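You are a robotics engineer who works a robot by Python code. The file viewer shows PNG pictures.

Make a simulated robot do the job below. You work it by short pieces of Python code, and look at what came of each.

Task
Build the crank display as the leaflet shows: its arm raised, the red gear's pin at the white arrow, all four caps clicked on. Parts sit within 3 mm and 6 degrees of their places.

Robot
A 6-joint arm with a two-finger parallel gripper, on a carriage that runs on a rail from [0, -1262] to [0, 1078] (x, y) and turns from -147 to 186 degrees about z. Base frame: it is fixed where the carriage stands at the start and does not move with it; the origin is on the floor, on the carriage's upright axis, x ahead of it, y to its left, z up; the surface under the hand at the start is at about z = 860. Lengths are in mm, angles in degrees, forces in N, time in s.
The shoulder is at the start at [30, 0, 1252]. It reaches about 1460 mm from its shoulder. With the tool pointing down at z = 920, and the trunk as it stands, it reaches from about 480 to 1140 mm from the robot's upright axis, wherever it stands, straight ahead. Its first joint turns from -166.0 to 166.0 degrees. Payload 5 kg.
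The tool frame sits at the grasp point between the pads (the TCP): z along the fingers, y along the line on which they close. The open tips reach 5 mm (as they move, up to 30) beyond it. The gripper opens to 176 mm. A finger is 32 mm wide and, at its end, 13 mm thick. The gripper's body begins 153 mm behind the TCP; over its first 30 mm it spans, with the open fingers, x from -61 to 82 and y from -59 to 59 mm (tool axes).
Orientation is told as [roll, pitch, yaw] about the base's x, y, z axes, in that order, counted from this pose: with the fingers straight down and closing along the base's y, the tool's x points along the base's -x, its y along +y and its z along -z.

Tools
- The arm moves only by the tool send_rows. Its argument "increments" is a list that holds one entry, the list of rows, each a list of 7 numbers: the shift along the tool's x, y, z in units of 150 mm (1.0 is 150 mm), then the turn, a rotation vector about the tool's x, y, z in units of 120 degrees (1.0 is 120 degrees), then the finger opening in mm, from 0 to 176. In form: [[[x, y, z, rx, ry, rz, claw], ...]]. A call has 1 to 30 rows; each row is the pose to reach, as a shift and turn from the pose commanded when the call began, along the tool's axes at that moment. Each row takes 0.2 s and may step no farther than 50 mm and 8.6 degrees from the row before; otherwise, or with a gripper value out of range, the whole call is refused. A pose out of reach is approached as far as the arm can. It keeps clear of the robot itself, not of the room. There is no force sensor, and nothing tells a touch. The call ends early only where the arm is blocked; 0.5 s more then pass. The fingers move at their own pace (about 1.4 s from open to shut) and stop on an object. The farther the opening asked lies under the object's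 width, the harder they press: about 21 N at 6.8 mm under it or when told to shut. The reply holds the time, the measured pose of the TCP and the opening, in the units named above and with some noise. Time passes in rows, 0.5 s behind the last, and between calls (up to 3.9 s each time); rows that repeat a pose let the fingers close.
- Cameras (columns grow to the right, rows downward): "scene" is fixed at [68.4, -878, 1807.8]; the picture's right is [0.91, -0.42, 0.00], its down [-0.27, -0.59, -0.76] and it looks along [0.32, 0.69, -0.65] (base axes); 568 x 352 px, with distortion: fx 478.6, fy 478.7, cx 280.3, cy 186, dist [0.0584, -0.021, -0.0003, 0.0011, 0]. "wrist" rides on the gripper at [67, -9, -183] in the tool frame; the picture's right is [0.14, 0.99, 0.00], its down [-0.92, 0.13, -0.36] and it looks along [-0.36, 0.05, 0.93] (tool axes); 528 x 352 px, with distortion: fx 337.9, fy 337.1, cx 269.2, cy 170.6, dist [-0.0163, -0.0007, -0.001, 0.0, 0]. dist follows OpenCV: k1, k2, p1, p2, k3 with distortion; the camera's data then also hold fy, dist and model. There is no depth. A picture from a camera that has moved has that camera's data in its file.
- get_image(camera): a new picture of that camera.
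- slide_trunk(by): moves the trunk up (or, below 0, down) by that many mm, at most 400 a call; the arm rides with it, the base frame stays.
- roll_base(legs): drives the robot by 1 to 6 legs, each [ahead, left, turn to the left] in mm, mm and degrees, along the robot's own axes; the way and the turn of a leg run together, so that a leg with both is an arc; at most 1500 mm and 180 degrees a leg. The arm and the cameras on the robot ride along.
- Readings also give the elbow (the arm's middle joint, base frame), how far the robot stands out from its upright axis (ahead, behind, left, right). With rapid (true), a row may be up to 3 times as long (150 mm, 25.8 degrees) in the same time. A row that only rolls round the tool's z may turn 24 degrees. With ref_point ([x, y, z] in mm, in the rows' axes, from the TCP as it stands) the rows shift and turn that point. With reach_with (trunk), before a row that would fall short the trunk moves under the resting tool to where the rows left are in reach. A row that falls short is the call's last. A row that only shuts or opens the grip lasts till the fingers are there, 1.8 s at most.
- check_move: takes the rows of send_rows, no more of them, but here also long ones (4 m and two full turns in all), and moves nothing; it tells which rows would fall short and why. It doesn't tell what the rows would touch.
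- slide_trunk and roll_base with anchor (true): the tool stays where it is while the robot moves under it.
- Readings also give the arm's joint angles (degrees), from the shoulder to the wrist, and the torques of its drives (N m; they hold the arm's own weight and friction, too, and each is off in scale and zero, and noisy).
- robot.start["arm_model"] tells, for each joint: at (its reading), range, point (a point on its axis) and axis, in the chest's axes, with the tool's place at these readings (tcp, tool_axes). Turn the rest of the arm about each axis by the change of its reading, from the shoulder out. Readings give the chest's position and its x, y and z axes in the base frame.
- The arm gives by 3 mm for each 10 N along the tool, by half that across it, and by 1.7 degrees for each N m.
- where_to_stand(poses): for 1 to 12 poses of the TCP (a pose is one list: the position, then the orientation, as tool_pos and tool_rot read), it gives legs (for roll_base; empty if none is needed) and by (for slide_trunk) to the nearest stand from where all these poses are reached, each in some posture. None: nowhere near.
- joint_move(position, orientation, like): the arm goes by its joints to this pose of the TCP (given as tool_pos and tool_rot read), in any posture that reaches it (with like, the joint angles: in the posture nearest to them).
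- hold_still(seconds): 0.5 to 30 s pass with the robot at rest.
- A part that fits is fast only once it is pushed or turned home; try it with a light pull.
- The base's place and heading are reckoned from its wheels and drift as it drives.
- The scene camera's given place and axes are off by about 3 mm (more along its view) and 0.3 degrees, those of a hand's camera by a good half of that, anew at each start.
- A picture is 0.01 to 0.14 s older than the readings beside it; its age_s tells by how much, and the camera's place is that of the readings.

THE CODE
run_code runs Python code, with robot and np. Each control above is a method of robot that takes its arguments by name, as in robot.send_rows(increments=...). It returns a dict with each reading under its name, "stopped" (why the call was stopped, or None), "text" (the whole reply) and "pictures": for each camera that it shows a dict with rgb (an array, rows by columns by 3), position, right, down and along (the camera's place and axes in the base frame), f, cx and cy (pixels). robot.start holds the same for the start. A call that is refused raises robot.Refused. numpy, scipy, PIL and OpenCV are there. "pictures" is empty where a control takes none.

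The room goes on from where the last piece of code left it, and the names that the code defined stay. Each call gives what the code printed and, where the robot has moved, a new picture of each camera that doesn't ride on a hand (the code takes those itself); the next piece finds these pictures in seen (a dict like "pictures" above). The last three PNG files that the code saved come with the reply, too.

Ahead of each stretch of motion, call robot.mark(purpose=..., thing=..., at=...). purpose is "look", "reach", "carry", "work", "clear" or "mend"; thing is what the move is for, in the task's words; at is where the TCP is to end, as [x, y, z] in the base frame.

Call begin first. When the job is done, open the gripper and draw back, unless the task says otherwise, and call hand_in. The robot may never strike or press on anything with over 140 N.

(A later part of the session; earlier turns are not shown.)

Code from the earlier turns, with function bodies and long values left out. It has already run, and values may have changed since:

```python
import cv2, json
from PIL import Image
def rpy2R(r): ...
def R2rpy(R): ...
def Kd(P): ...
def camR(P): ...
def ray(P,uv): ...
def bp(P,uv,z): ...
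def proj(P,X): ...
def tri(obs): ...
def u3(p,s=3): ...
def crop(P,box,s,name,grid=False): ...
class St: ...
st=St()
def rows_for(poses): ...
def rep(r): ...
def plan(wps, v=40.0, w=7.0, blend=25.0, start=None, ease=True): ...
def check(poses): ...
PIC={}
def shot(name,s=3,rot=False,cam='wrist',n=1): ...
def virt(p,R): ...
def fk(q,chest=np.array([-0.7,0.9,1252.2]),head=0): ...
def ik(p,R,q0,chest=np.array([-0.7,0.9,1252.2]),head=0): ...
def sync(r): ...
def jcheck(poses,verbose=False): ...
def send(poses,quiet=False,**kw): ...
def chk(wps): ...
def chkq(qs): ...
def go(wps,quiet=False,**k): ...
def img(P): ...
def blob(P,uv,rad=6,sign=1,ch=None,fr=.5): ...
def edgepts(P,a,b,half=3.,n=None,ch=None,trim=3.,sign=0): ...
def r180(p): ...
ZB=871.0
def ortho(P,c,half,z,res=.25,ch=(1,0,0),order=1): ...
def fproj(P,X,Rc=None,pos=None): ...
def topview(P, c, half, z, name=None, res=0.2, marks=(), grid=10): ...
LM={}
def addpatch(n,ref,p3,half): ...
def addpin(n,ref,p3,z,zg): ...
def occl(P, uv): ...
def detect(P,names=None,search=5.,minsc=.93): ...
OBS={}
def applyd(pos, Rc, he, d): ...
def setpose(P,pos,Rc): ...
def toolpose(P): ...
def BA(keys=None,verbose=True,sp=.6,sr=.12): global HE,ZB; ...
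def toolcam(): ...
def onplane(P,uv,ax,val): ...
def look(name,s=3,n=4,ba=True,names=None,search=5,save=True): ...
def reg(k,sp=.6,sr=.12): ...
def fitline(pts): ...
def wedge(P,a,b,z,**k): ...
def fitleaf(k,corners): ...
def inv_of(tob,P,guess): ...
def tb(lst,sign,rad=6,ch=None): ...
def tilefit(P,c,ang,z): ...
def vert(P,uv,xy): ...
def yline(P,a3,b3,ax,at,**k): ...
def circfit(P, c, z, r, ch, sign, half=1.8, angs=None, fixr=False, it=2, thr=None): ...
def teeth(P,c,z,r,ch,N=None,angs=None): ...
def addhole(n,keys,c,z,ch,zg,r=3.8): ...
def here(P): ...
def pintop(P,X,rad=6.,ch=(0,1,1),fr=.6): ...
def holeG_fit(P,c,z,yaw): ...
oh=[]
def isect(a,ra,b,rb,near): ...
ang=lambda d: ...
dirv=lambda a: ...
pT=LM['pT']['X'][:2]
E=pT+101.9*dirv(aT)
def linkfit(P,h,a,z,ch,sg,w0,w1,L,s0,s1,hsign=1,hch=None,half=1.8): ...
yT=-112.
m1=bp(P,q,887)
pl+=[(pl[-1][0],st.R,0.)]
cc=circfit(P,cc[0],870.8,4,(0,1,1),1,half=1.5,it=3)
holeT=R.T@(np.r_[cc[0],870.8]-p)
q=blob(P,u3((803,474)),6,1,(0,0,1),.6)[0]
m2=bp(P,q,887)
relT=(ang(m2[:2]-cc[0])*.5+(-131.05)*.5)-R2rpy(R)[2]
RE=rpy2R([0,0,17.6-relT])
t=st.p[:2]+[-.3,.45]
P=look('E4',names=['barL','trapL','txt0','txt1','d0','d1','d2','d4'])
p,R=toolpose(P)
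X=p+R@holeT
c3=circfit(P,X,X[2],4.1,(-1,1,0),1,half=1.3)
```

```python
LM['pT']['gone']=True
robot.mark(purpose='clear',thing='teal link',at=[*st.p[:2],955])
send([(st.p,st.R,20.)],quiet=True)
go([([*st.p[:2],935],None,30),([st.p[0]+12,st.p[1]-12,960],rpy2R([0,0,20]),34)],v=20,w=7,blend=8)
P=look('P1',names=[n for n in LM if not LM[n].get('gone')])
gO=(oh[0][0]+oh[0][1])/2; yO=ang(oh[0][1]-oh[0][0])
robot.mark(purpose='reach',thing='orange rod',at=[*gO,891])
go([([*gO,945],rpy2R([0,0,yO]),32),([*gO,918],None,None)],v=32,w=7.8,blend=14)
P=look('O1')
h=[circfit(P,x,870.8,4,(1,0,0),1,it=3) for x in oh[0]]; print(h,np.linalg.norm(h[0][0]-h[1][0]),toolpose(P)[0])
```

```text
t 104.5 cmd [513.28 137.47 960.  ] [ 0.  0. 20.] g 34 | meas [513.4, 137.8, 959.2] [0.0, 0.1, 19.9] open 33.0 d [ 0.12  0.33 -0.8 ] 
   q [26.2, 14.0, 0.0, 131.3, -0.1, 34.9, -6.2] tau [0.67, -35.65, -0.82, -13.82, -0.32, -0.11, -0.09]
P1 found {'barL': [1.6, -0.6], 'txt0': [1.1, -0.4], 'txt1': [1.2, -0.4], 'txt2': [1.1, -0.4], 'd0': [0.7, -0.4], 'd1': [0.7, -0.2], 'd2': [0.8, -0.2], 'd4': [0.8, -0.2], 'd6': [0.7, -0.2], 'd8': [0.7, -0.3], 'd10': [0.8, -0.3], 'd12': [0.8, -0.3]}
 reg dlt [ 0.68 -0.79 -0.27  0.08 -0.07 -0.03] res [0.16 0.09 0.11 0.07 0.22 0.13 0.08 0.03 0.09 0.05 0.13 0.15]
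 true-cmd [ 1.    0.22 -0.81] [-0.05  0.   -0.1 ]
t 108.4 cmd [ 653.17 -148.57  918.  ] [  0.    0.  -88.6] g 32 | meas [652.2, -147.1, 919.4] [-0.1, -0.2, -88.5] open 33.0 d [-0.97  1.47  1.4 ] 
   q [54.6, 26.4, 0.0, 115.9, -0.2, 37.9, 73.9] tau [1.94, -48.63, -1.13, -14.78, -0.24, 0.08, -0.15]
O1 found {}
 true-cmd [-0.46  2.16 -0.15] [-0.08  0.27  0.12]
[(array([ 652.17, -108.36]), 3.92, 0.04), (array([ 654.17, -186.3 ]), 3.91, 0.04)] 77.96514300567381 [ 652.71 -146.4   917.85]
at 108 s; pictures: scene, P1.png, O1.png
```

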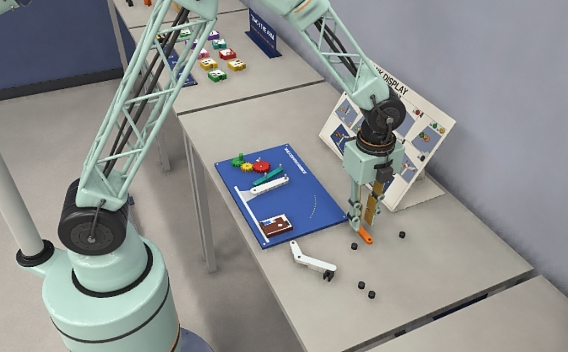

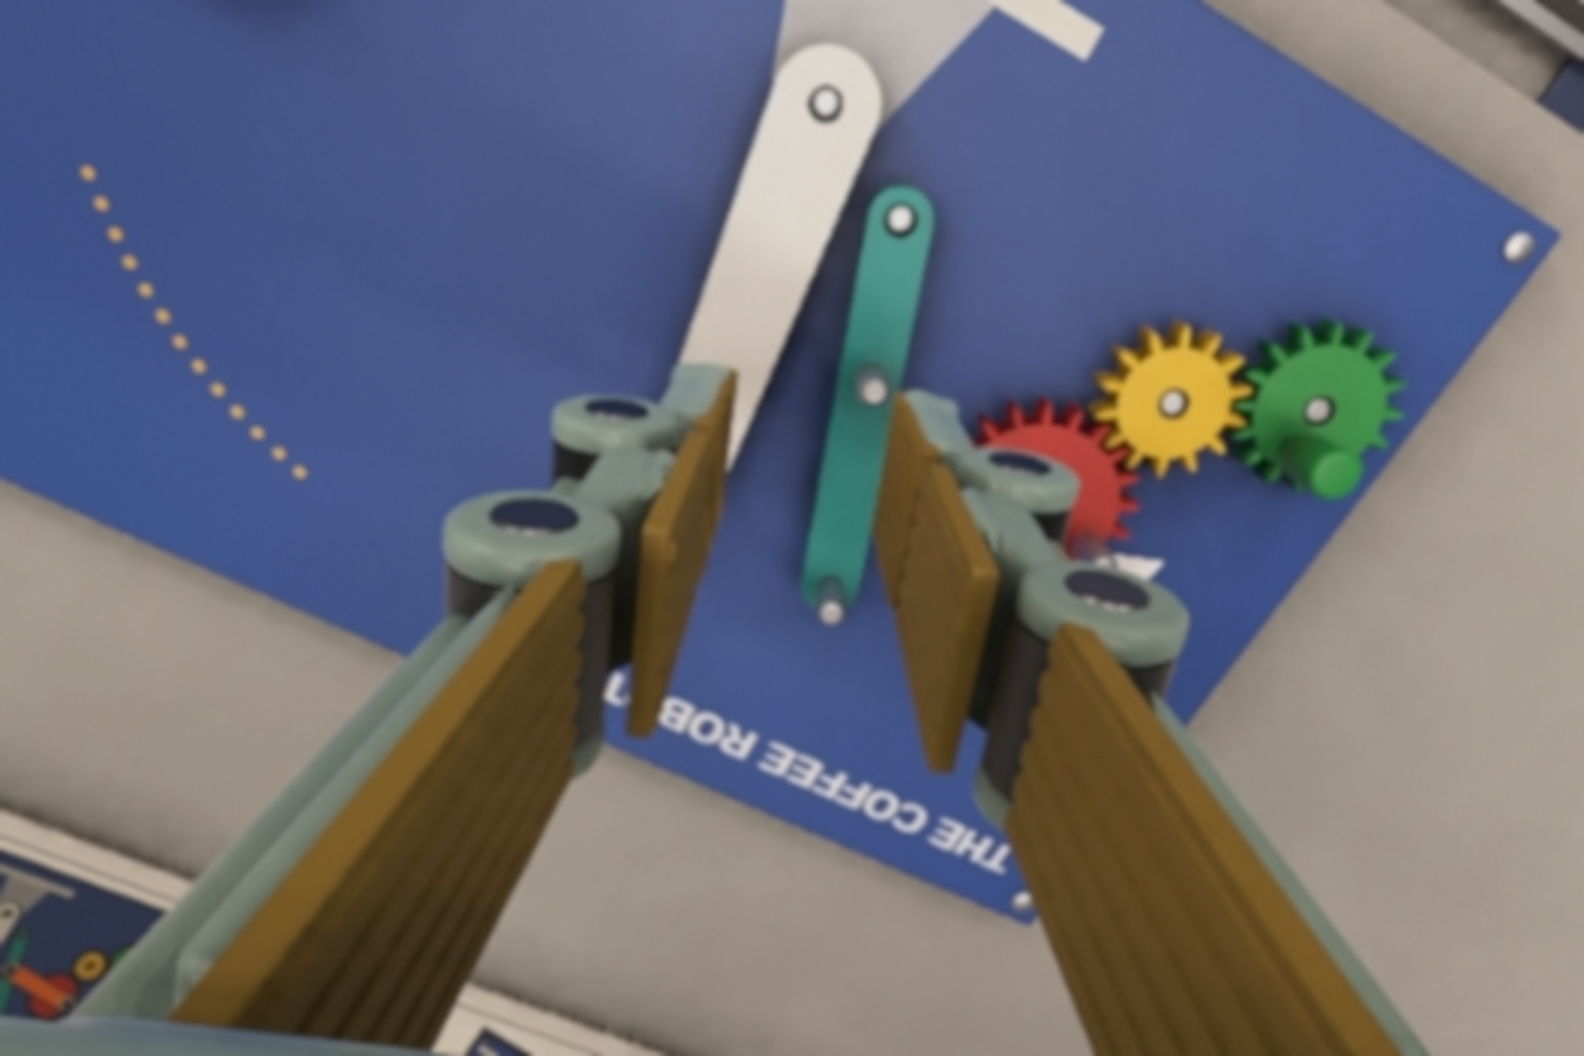

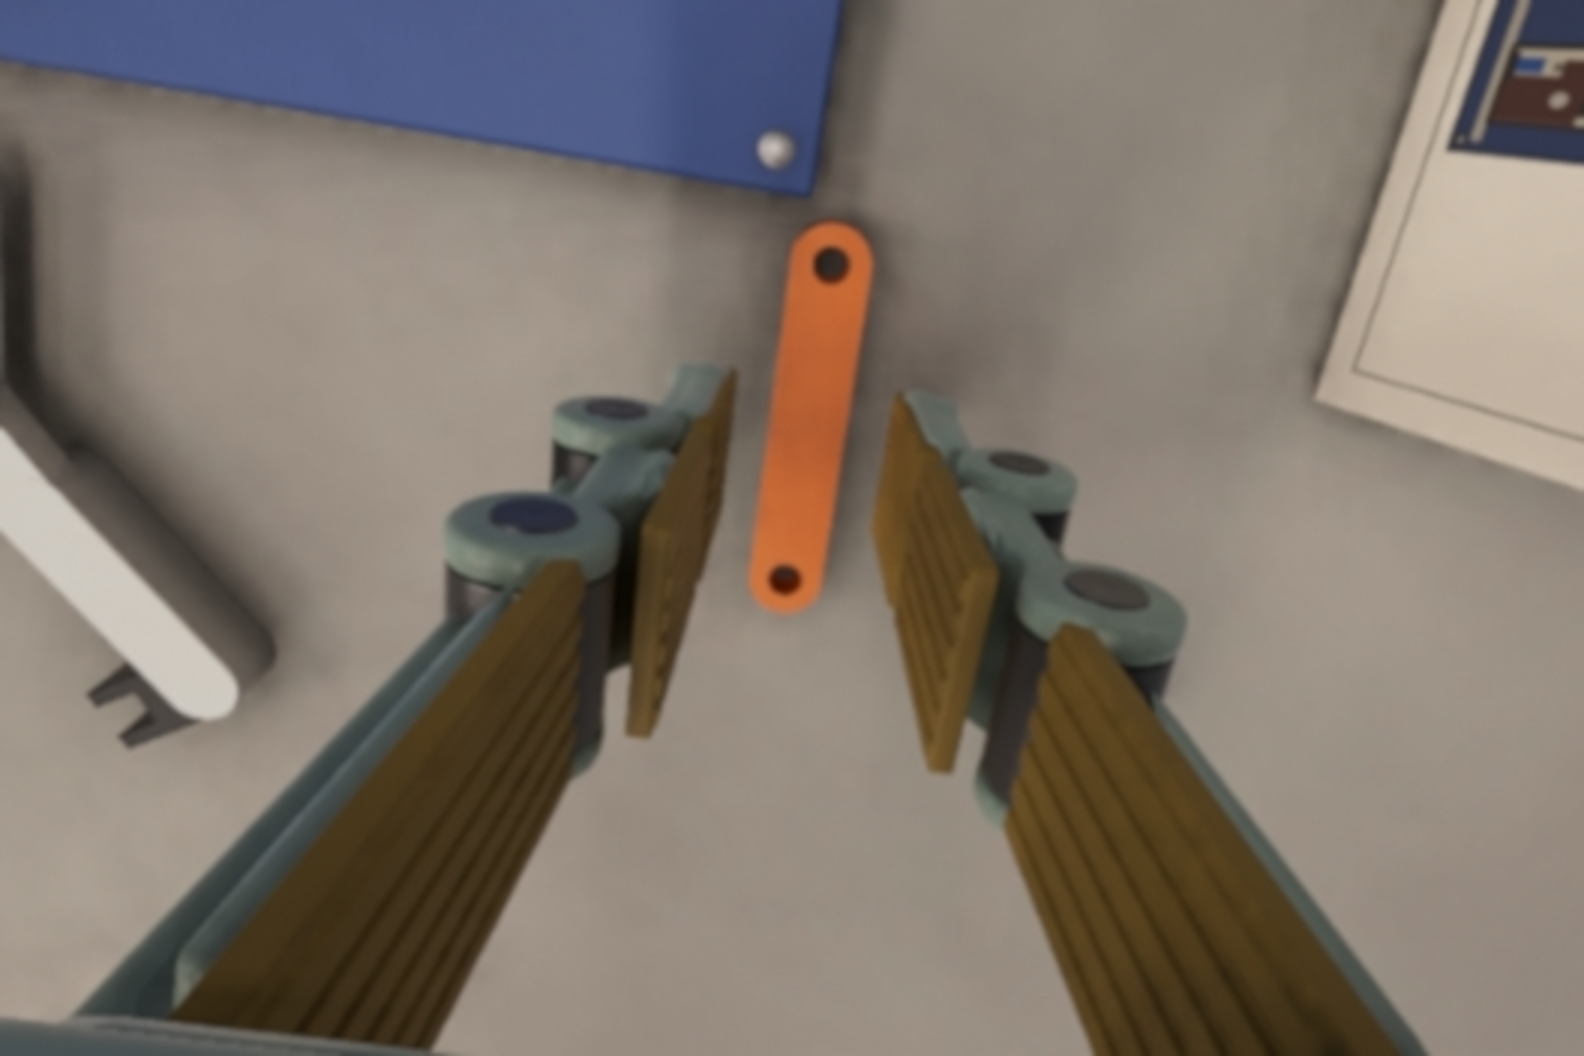

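```python
def axle(P,n,X=None):
    X=LM[n]['X'] if X is None else X; uv=fproj(P,X)[0]
    if not(8<uv[0]<520 and 8<uv[1]<344): return None
    sc=P['f']/np.linalg.norm(X-P['position'])
    try: q,d=blob(P,uv,4.0*sc,1,(0,0,1),.5)
    except Exception: return None
    col=img(P)[int(round(q[1])),int(round(q[0]))]
    return q if (np.linalg.norm(q-uv)/sc<2.0 and 4<d/sc<7.2 and col.min()>110 and np.ptp(col)<28) else None
for n in ('pY','pG','pW','pT'): LM['a'+n]=dict(kind='pin',X=LM[n]['X'].copy(),zg='ax',gone=True)
for k,ns in dict(W3=['pY','pG'],W4=['pY','pG','pW'],E3=['pY','pG','pW'],E4=['pY','pG','pW','pT'],P1=['pY','pG','pW','pT']).items():
    for n in ns:
        q=axle(PIC[k],n)
        if q is not None: OBS[k]['a'+n]=q; print(k,n,q-fproj(PIC[k],LM[n]['X'])[0])
OBS['W3'].pop('d0',None); OBS['Y3'].pop('pW',None); OBS['Y1'].pop('pG',None)
BA(verbose=False); print({n:np.round(LM[n]['X'],2).tolist() for n in LM if n[0] in 'pa'})
ZP=899.2
def pt(k,q,z=ZP,fr=.6,ch=(0,1,1),rad=4.6): 
    P=PIC[k]; X=bp(P,u3(q),z); return bp(P,blob(P,u3(q),rad*P['f']/np.linalg.norm(X-P['position']),1,ch,fr)[0],z)
print('M',pt('P1',(873,390),ch=(1,0,0)),'E',pt('P1',(831,611),ch=(1,0,0)))
print('C',pt('Y3',(877,641)),pt('Y4',(878,674)),pt('W3',(1269,662)),pt('W4',(1298,685)))
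print('K',pt('E3',(546,517)),pt('E4',(528,537)),pt('W4',(768,737)))
P=PIC['P1']; print('teal end by outline',circfit(P,E,882.7,8,(0,1,-1),-1,angs=17.5+np.r_[np.arange(45,100,5.),-np.arange(45,100,5.)]), linkfit(P,pT,17.5,882.7,(0,1,-1),1,16,16,100,5,90,hch=(-1,1,0)))
def montage(items,name,half=9,s=16):
    T=[]
    for k,X in items:
        P=PIC[k]; uv=fproj(P,X)[0]; M_=np.float32([[s,0,half*s*1.5-uv[0]*s],[0,s,half*s*1.5-uv[1]*s]]); n=int(half*s*3)
        O=cv2.warpAffine(img(P).astype(np.float32),M_,(n,n),flags=cv2.INTER_CUBIC).clip(0,255).astype(np.uint8)
        for r_,dz in ((2.9,0),(3.75,-1),(3.75,-16.4)):
            a=np.radians(np.arange(0,361,10)); c=fproj(P,np.c_[X[0]+r_*np.cos(a),X[1]+r_*np.sin(a),np.full(len(a),X[2]+dz)]); c=(c-uv)*s+half*s*1.5
            cv2.polylines(O,[c.round().astype(np.int32)],True,(255,0,255),1,cv2.LINE_AA)
        cv2.putText(O,k,(4,16),0,.6,(255,255,0),1); T.append(O)
    while len(T)%3: T.append(T[0]*0)
    Image.fromarray(np.vstack([np.hstack(T[i:i+3]) for i in range(0,len(T),3)])).save(name)
Cx=pt('Y4',(878,674));Mx=pt('P1',(873,390),ch=(1,0,0));Ex=pt('P1',(831,611),ch=(1,0,0));Kx=pt('E3',(546,517))
montage([('Y4',Cx),('W4',Cx),('P1',Mx),('P1',Ex),('E3',Kx),('W4',Kx)],'a.png',half=13,s=12)
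```

```text
W3 pY [-0.35  0.01]
W3 pG [-1.14 -0.77]
W4 pY [-0.59 -0.05]
W4 pG [-1.63 -1.23]
W4 pW [-0.13  0.49]
E3 pY [-0.18 -0.05]
E3 pG [-0.41 -0.31]
E3 pW [-0.43  0.34]
E4 pY [-0.17 -0.05]
E4 pG [-0.75 -0.6 ]
E4 pW [-0.39  0.43]
E4 pT [-0.24  0.04]
P1 pY [-0.12 -0.27]
P1 pG [-0.34 -0.38]
P1 pW [-0.32  0.12]
P1 pT [-0.22 -0.18]
HE [ 0.15  0.26  0.58  0.11  0.02 -0.06] sd [0.29 0.59 1.4  0.04 0.04 0.05] ZB 872.47 sdz 1.5070997390360283
{'arrow': [519.42, 248.13, 872.47], 'pR': [511.59, 207.99, 881.33], 'pY': [470.39, 224.62, 881.33], 'pG': [453.78, 260.21, 881.33], 'pT': [463.09, 137.48, 881.33], 'pW': [447.92, 108.38, 881.33], 'pB1': [434.29, -55.65, 878.85], 'pB2': [468.25, -33.71, 878.85], 'apY': [470.59, 225.03, 880.37], 'apG': [453.71, 260.15, 880.37], 'apW': [448.22, 108.43, 880.37], 'apT': [463.21, 137.5, 880.37]}
M [501.24 150.02 899.2 ] E [559.33 169.28 899.2 ]
C [514.5  226.52 899.2 ] [514.37 226.51 899.2 ] [513.49 225.43 899.2 ] [513.64 225.15 899.2 ]
K [552.43 118.68 899.2 ] [552.11 118.74 899.2 ] [552.51 118.84 899.2 ]
teal end by outline (array([559.77, 169.56]), 8.05, 0.15) (array([463.47, 137.4 ]), (3.73, 0.07), 'edge angle', 17.56, 'via mid', 17.77, 'edges', [16.96, 18.16], 'width', np.float64(16.25))
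at 108 s; pictures: a.png
```

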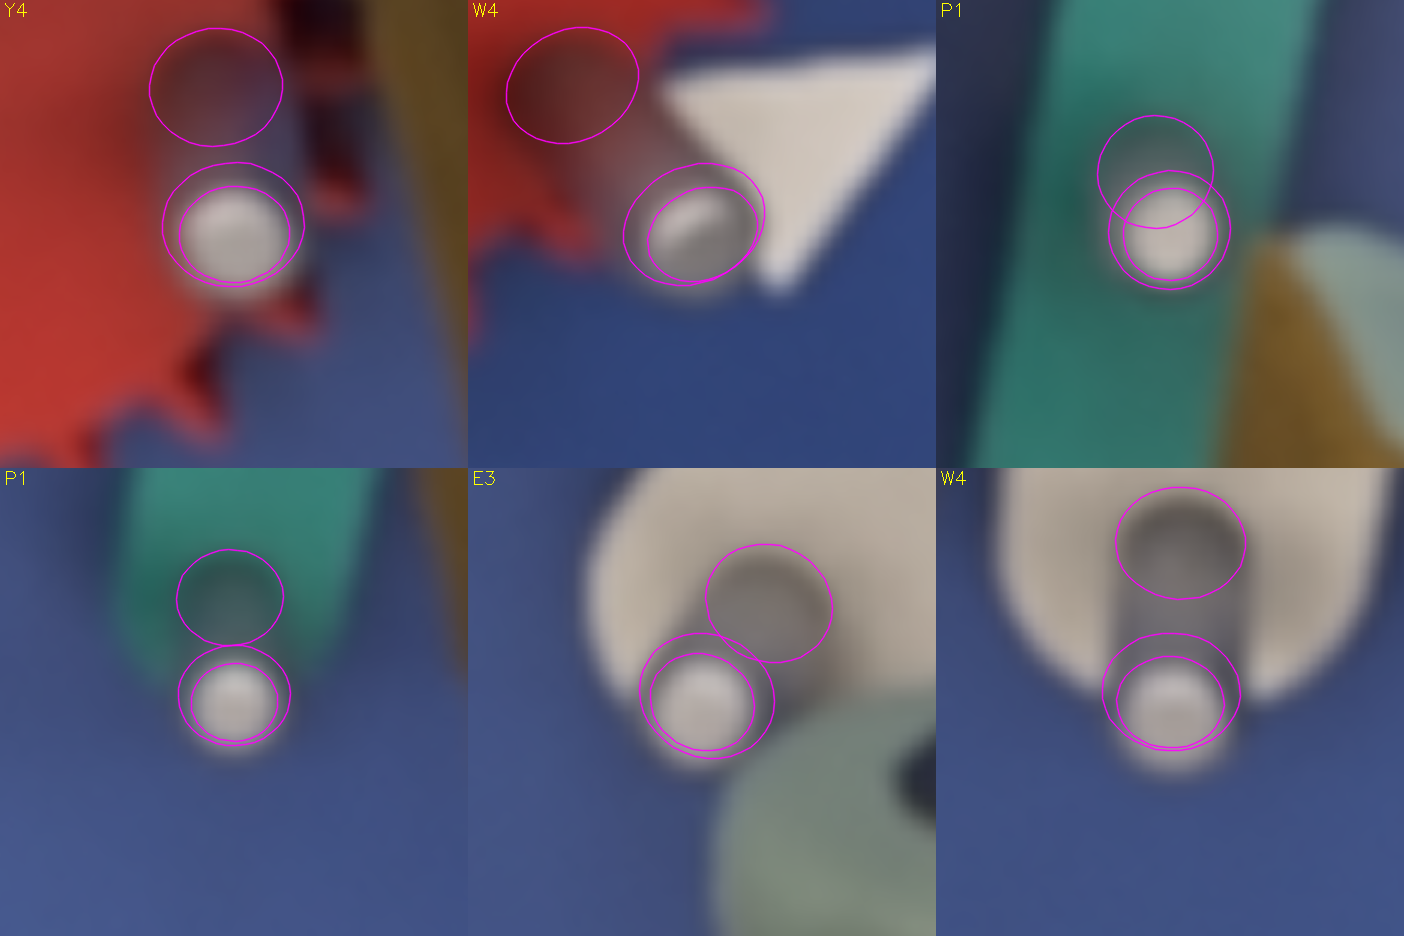

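```python
P=PIC['O1']; t=st.p[:2]+(h[0][0]+h[1][0])/2-toolpose(P)[0][:2]-[.35,0]
pl=plan([([*t,891.8],None,28)],v=12); pl+=[(pl[-1][0],st.R,8.)]
send(pl)
P=look('O2',save=False); Z1=ZB-2.0
p,R=toolpose(P); h=[circfit(P,x[0],Z1,4,(1,0,0),1,it=3) for x in h]; print(h,np.linalg.norm(h[0][0]-h[1][0]),p)
hO=[R.T@(np.r_[x[0],Z1]-p) for x in h]; print(hO)
assert 13<st.last['opening']<21
C=np.array([515.0,226.5]); M=np.array([501.65,150.15])
def solve2(hs,Ts):
    # yaw and xy of the tool that bring two held bores over two pins
    R_=rpy2R([0,0,0]); a=ang(Ts[1]-Ts[0])-ang((R_@(hs[1]-hs[0]))[:2]); a=(a+180)%360-180; R_=rpy2R([0,0,a])
    return (Ts[0]+Ts[1])/2-(R_@(hs[0]+hs[1]))[:2]/2,a
t,a=solve2(hO,[C,M]); print(t,a); t=t-[.1,.2]
zseat=ZB+20+hO[0][2]; print('seat',zseat)
robot.mark(purpose='carry',thing='orange rod',at=[*t,zseat])
go([([*st.p[:2],948],None,None),([*t,948],rpy2R([0,0,a]),None),([*t,zseat+20.5],None,None)],v=30,w=7,blend=10)
P=look('O3',names=[n for n in LM if not LM[n].get('gone')])
```

```text
t 110.2 cmd [ 652.9  -149.63  891.8 ] [  0.    0.  -88.6] g 8.0 | meas [653.4, -149.1, 891.4] [-0.2, -0.2, -88.5] open 17.5 d [ 0.5   0.53 -0.4 ] 
   q [54.7, 28.3, 0.0, 116.8, -0.3, 35.1, 73.8] tau [1.03, -50.84, -2.0, -14.26, -0.23, -0.08, -0.09]
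O2 found {}
 true-cmd [ 0.98  0.64 -0.67] [-0.15  0.25  0.21]
[(array([ 652.72, -109.6 ]), 4.0, 0.05), (array([ 655.01, -187.63]), 3.92, 0.05)] 78.05552279613859 [ 653.88 -148.99  891.13]
[array([39.46,  0.04, 20.56]), array([-38.6 ,   0.13,  20.75])]
[508.17 187.92] -99.98796450864842
seat 913.030006142692
t 114.1 cmd [508.07 187.72 933.53] [  0.     0.   -99.99] g 8.0 | meas [507.4, 187.5, 933.4] [0.0, -0.2, -99.8] open 17.5 d [-0.67 -0.22 -0.13] 
   q [20.5, 16.6, 0.0, 131.8, -0.4, 31.6, 119.4] tau [1.23, -37.72, -1.65, -14.6, -0.07, 0.16, -0.14]
O3 found {'arrow': [-1.1, 1.1], 'barL': [-0.2, 0.5], 'trapL': [-0.3, 0.3], 'txt0': [-2.2, 1.3], 'txt1': [-1.9, 0.8], 'txt2': [-1.7, 0.5], 'txt3': [-1.5, 0.2]}
 reg dlt [ 0.64  0.66  1.11  0.08 -0.05 -0.02] res [0.06 0.07 0.06 0.12 0.02 0.01 0.05]
 true-cmd [-0.49  0.08 -0.08] [-0.21 -0.    0.2 ]
at 114 s; pictures: scene, O3.png
```

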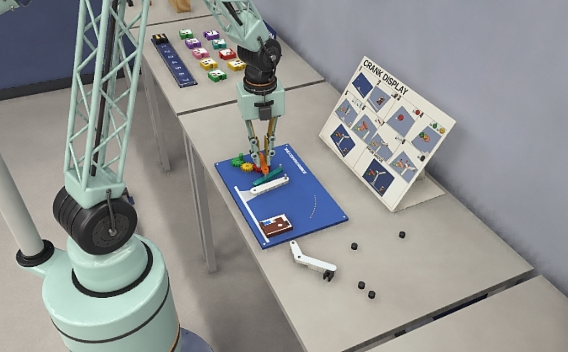

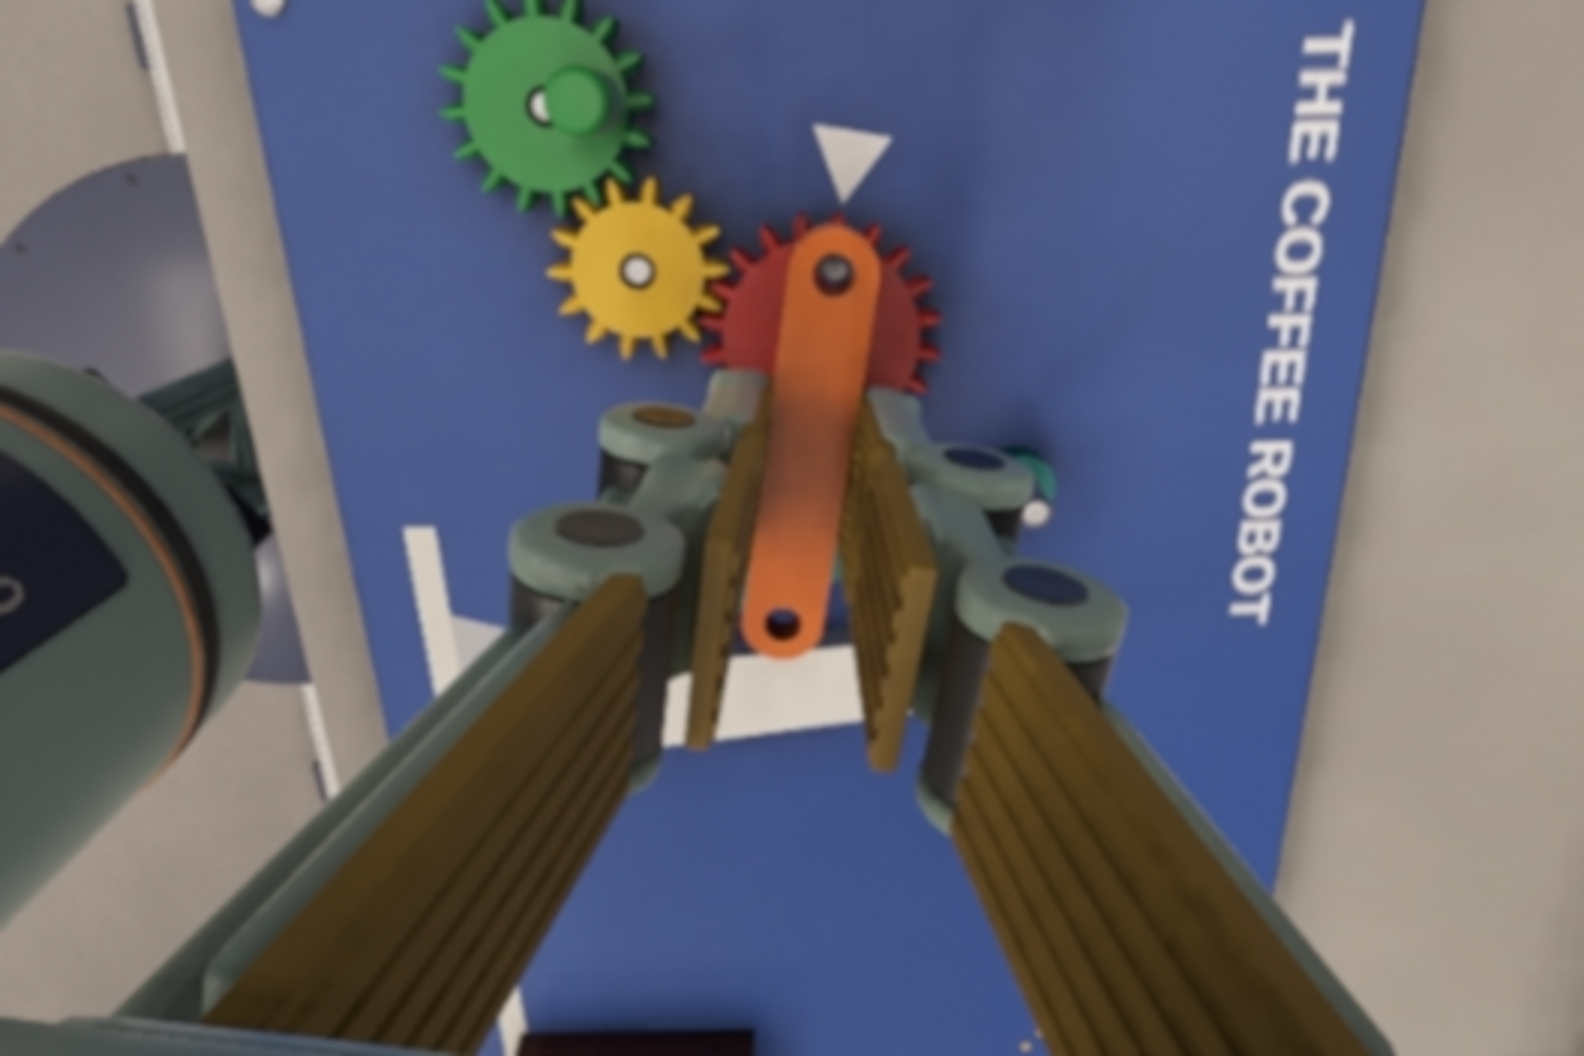

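```python
p,R=toolpose(P); Xs=[p+R@x for x in hO]; print(p,Xs,[circfit(P,X,X[2],4,(1,0,0),1) for X in Xs]); print('errs',Xs[0][:2]-C,Xs[1][:2]-M)
q=axle(P,'apY'); print('axle Y',q-fproj(P,LM['apY']['X'])[0])
print('E seen',pt('O3',(1036,512),898.7,ch=(1,0,0)),'C through bore',pt('O3',(834,268),898.7,rad=3.6))
montage([('O3',np.r_[C,898.7]),('O3',np.r_[M,898.7]),('O3',np.r_[559.8,169.5,898.7])],'a.png',half=13,s=12)
```

```text
[507.58 187.8  933.45] [array([514.32, 226.6 , 912.75]), array([501.15, 149.67, 912.83])] [(array([514.32, 226.68]), 4.05, 0.06), (array([501.16, 149.7 ]), 3.87, 0.06)]
errs [-0.68  0.1 ] [-0.5  -0.48]
axle Y [-0.38  0.88]
E seen [559.8  169.36 898.7 ] C through bore [515.2  225.28 898.7 ]
at 114 s; pictures: a.png
```

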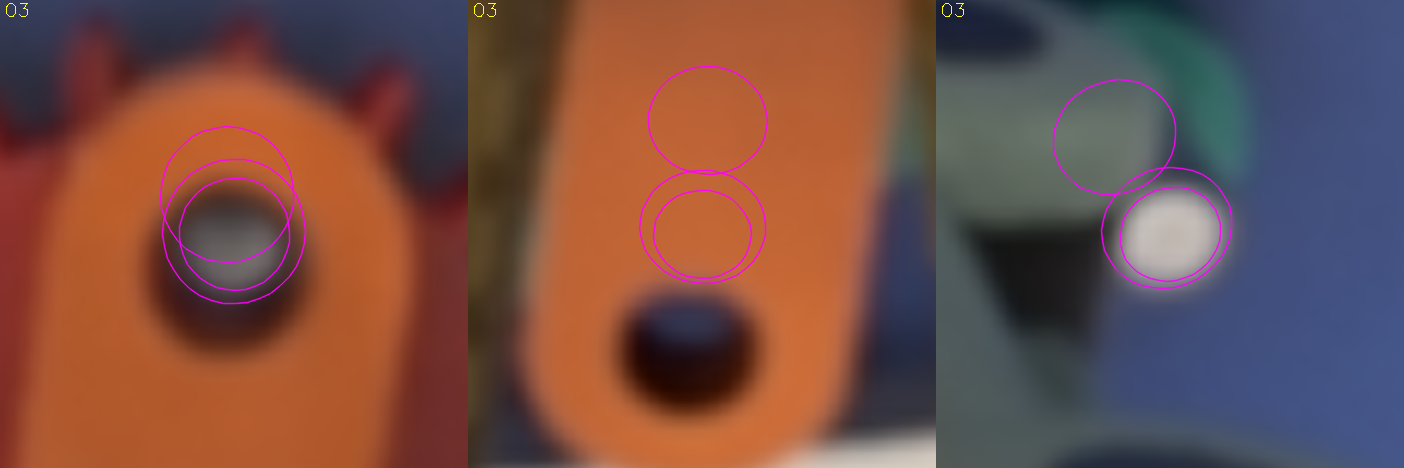

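```python
t=st.p[:2]+[.45,.15]
go([([*t,931.5],None,None),([*t,924.3],None,None)],v=4,blend=1)
P=look('O4',names=['arrow','barL','txt0','txt1','txt2','txt3'])
p,R=toolpose(P); Xs=[p+R@x for x in hO]; print(p,Xs,[circfit(P,X,X[2],4,(1,0,-1),1) for X in Xs]); print('errs',Xs[0][:2]-C,Xs[1][:2]-M)
```

```text
t 115.5 cmd [508.52 187.87 924.3 ] [  0.     0.   -99.99] g 8.0 | meas [507.5, 189.1, 923.9] [0.1, -0.3, -99.8] open 17.5 d [-1.02  1.23 -0.4 ] 
   q [20.4, 17.5, 0.0, 132.2, -0.5, 30.4, 119.7] tau [1.69, -37.99, -1.72, -13.11, -0.04, -0.01, -0.12]
O4 found {'arrow': [-0.1, -2.6], 'barL': [-0.8, -1.6], 'txt0': [0.3, -2.2], 'txt1': [0.3, -2.0], 'txt2': [0.2, -1.7], 'txt3': [0.1, -1.5]}
 reg dlt [ 0.07 -1.53 -0.33  0.03 -0.07  0.06] res [0.23 0.07 0.09 0.01 0.03 0.02]
 true-cmd [-0.25  0.82 -0.61] [-0.32 -0.03  0.21]
[508.27 188.69 923.69] [array([515.01, 227.45, 902.91]), array([501.86, 150.51, 903.15])] [(array([514.96, 227.61]), 4.0, 0.04), (array([501.76, 150.91]), 3.89, 0.1)]
errs [0.01 0.95] [0.21 0.36]
at 116 s; pictures: scene, O4.png
```

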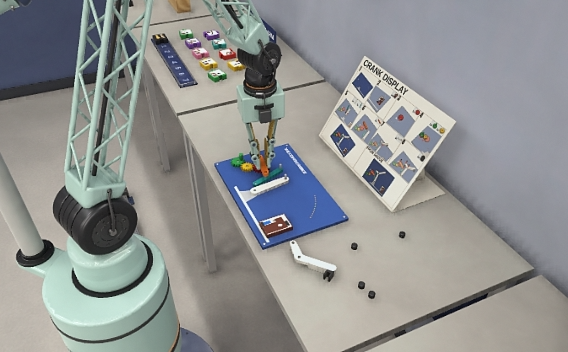

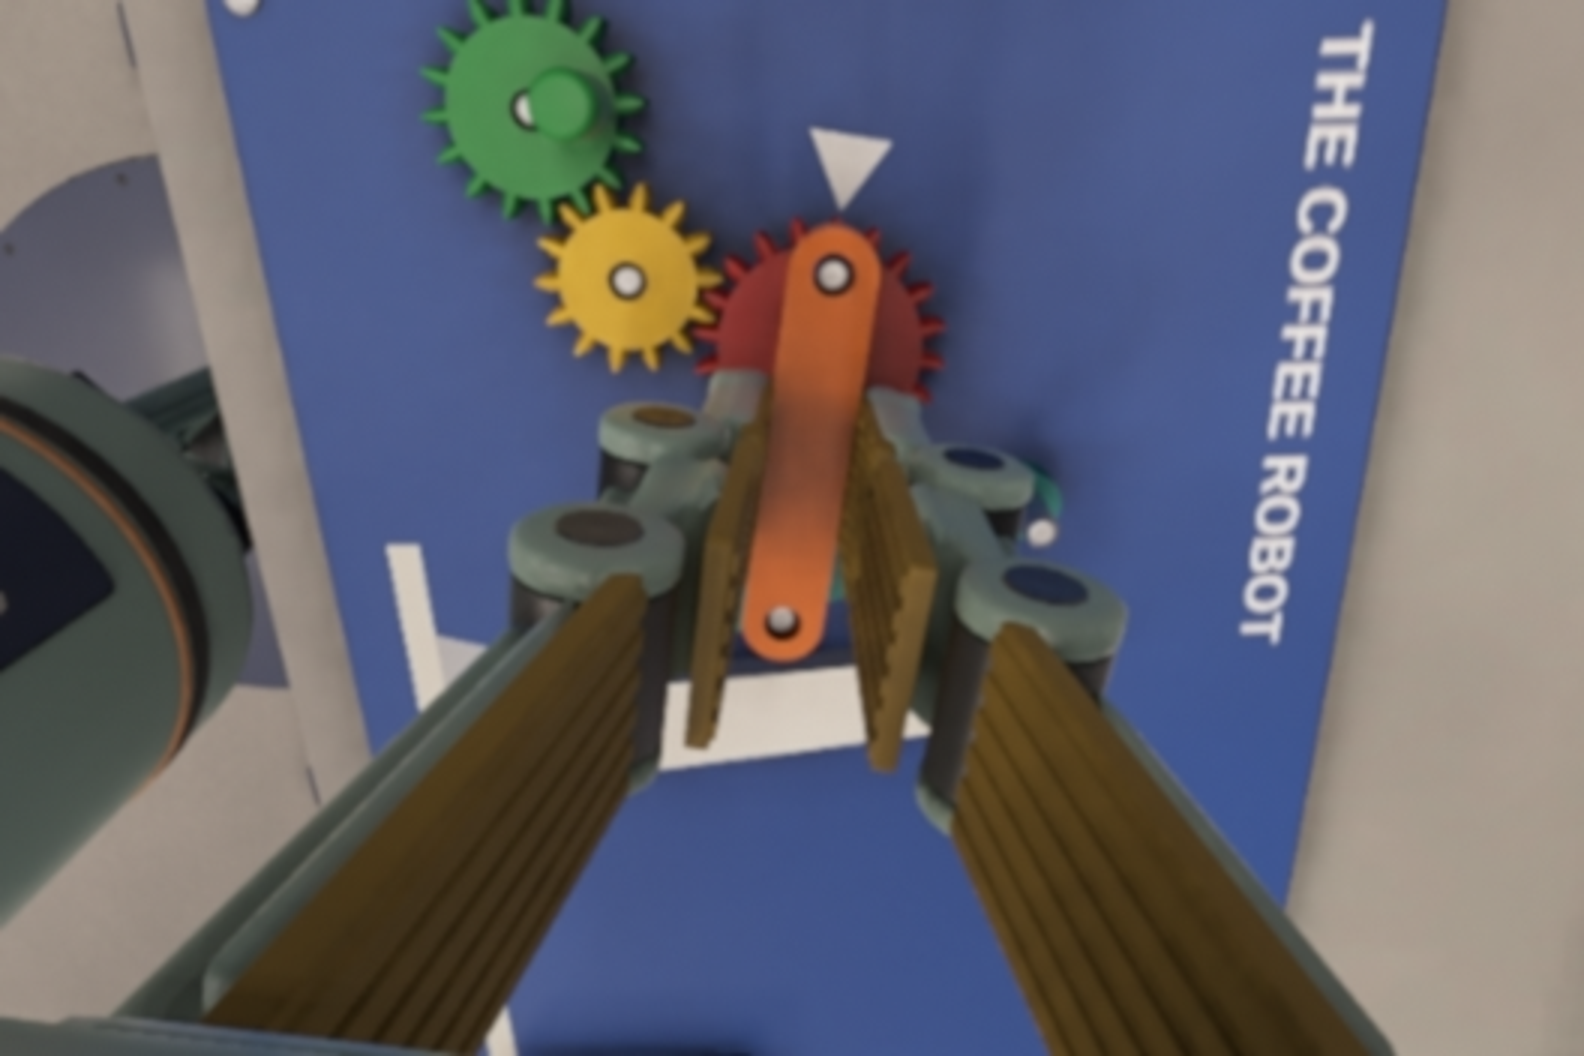

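```python
t=st.p[:2]+[-.15,-.8]
go([([*t,913.2],None,None)],v=4)
P=look('O5',names=['arrow','barL','txt0','txt1','txt2','txt3'])
p,R=toolpose(P); Xs=[p+R@x for x in hO]; print(p,Xs); print('errs',Xs[0][:2]-C,Xs[1][:2]-M)
Ee=bp(P,blob(P,fproj(P,[559.8,169.4,898.7])[0],6,1,(1,0,0),.6)[0],898.7); print('E',Ee)
```

```text
t 116.7 cmd [508.37 187.07 913.2 ] [  0.     0.   -99.99] g 8.0 | meas [509.0, 187.7, 914.0] [0.0, -0.2, -99.7] open 17.5 d [0.63 0.63 0.8 ] 
   q [20.6, 18.3, 0.0, 132.8, -0.4, 29.0, 119.3] tau [0.69, -38.91, -1.78, -11.46, -0.26, 0.07, 0.06]
O5 found {'arrow': [-0.4, 0.1], 'barL': [-0.4, 0.5], 'txt0': [-0.6, 0.3], 'txt1': [-0.5, 0.3], 'txt2': [-0.5, 0.2], 'txt3': [-0.4, 0.1]}
 reg dlt [ 0.19  0.14 -0.06  0.03 -0.09 -0.  ] res [0.19 0.1  0.06 0.03 0.04 0.02]
 true-cmd [0.11 0.47 0.12] [-0.2  -0.01  0.26]
[508.47 187.54 913.32] [array([515.18, 226.35, 892.62]), array([502.09, 149.4 , 892.69])]
errs [ 0.18 -0.15] [ 0.44 -0.75]
E [560.32 168.01 898.7 ]
at 117 s; pictures: scene, O5.png
```

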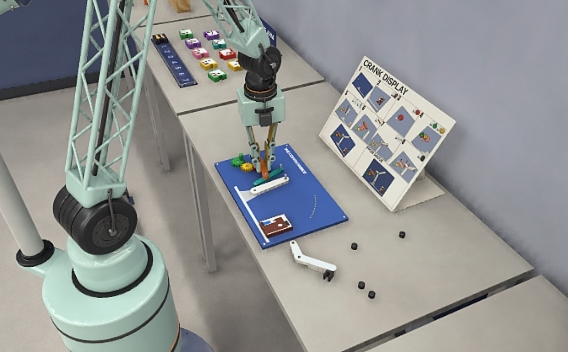

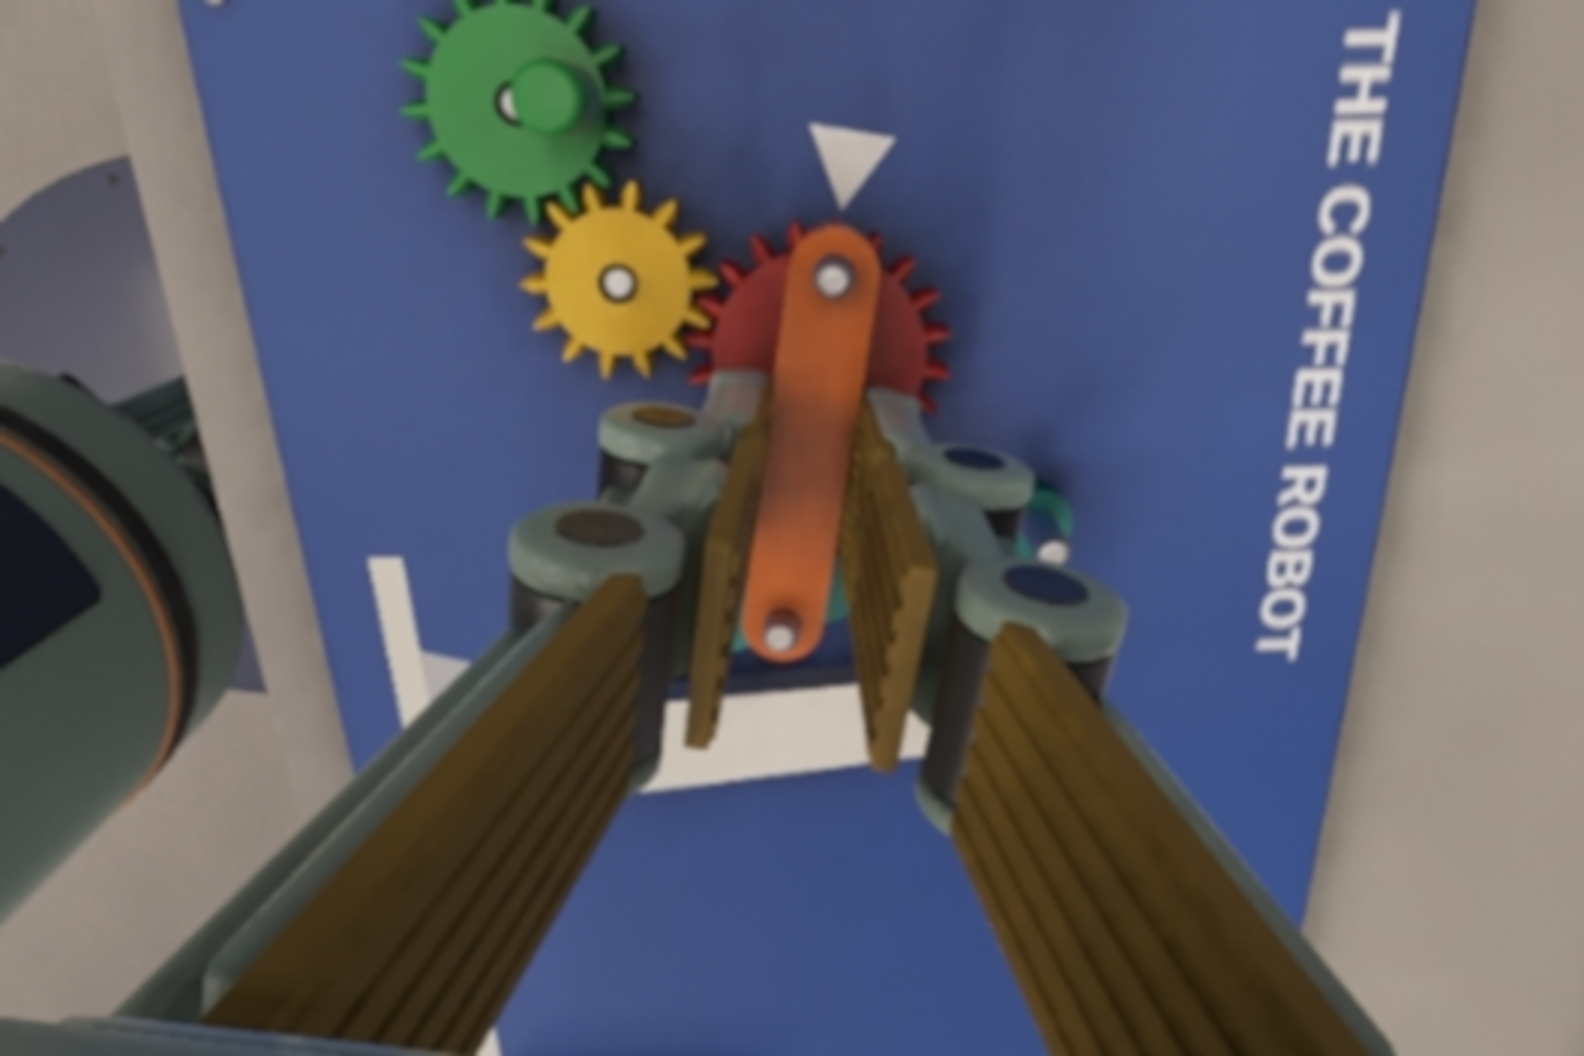

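```python
robot.mark(purpose='clear',thing='orange rod',at=[*st.p[:2],948])
send([(st.p,st.R,29.)],quiet=True)
kneeA=np.array([453.5,-171.6]); gA=kneeA+40*dirv(-48.05)
robot.mark(purpose='reach',thing='white bent arm',at=[*gA,897])
go([([*st.p[:2],948],None,None),([515,95,950],rpy2R([0,0,-88]),34)],v=28,w=7,blend=12)
P=look('P2',names=[n for n in LM if not LM[n].get('gone')])
go([([*gA,945],rpy2R([0,0,-48.05]),36),([*gA,928],None,None)],v=32,w=7,blend=10)
P=look('A4',names=[n for n in LM if not LM[n].get('gone')])
```

```text
t 119.2 cmd [515.  95. 950.] [  0.   0. -88.] g 34 | meas [513.5, 95.2, 948.4] [0.1, 0.3, -88.1] open 32.8 d [-1.5  0.2 -1.6] 
   q [31.3, 14.2, 0.0, 132.8, 0.6, 32.8, 96.1] tau [1.04, -35.37, -1.74, -13.73, 0.21, 0.13, -0.32]
P2 found {'barL': [0.7, -1.1], 'trapL': [0.6, -1.2], 'txt2': [-0.4, -1.5], 'txt3': [-0.3, -1.6], 'd6': [0.0, -1.7], 'd8': [0.0, -1.7], 'd10': [0.0, -1.7], 'd12': [0.1, -1.7]}
 reg dlt [ 0.15 -0.84  1.29 -0.04  0.06 -0.03] res [0.11 0.07 0.07 0.11 0.02 0.06 0.09 0.05]
 true-cmd [-0.03  0.34 -0.7 ] [ 0.32 -0.03 -0.13]
t 122.0 cmd [ 480.24 -201.35  928.  ] [  0.     0.   -48.05] g 36 | meas [480.0, -201.2, 927.9] [-0.1, 0.1, -48.2] open 34.7 d [-0.24  0.15 -0.1 ] 
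   q [65.4, 16.7, 0.0, 132.8, -0.2, 30.6, 22.7] tau [1.74, -37.78, -1.91, -13.6, -0.07, 0.12, -0.15]
A4 found {'d12': [0.4, -1.2]}
 reg dlt [ 0.41 -0.46  0.01 -0.02 -0.02 -0.06] res [0.02]
 true-cmd [-0.02  1.28 -0.7 ] [-0.11  0.07 -0.18]
at 122 s; pictures: scene, P2.png, A4.png
```

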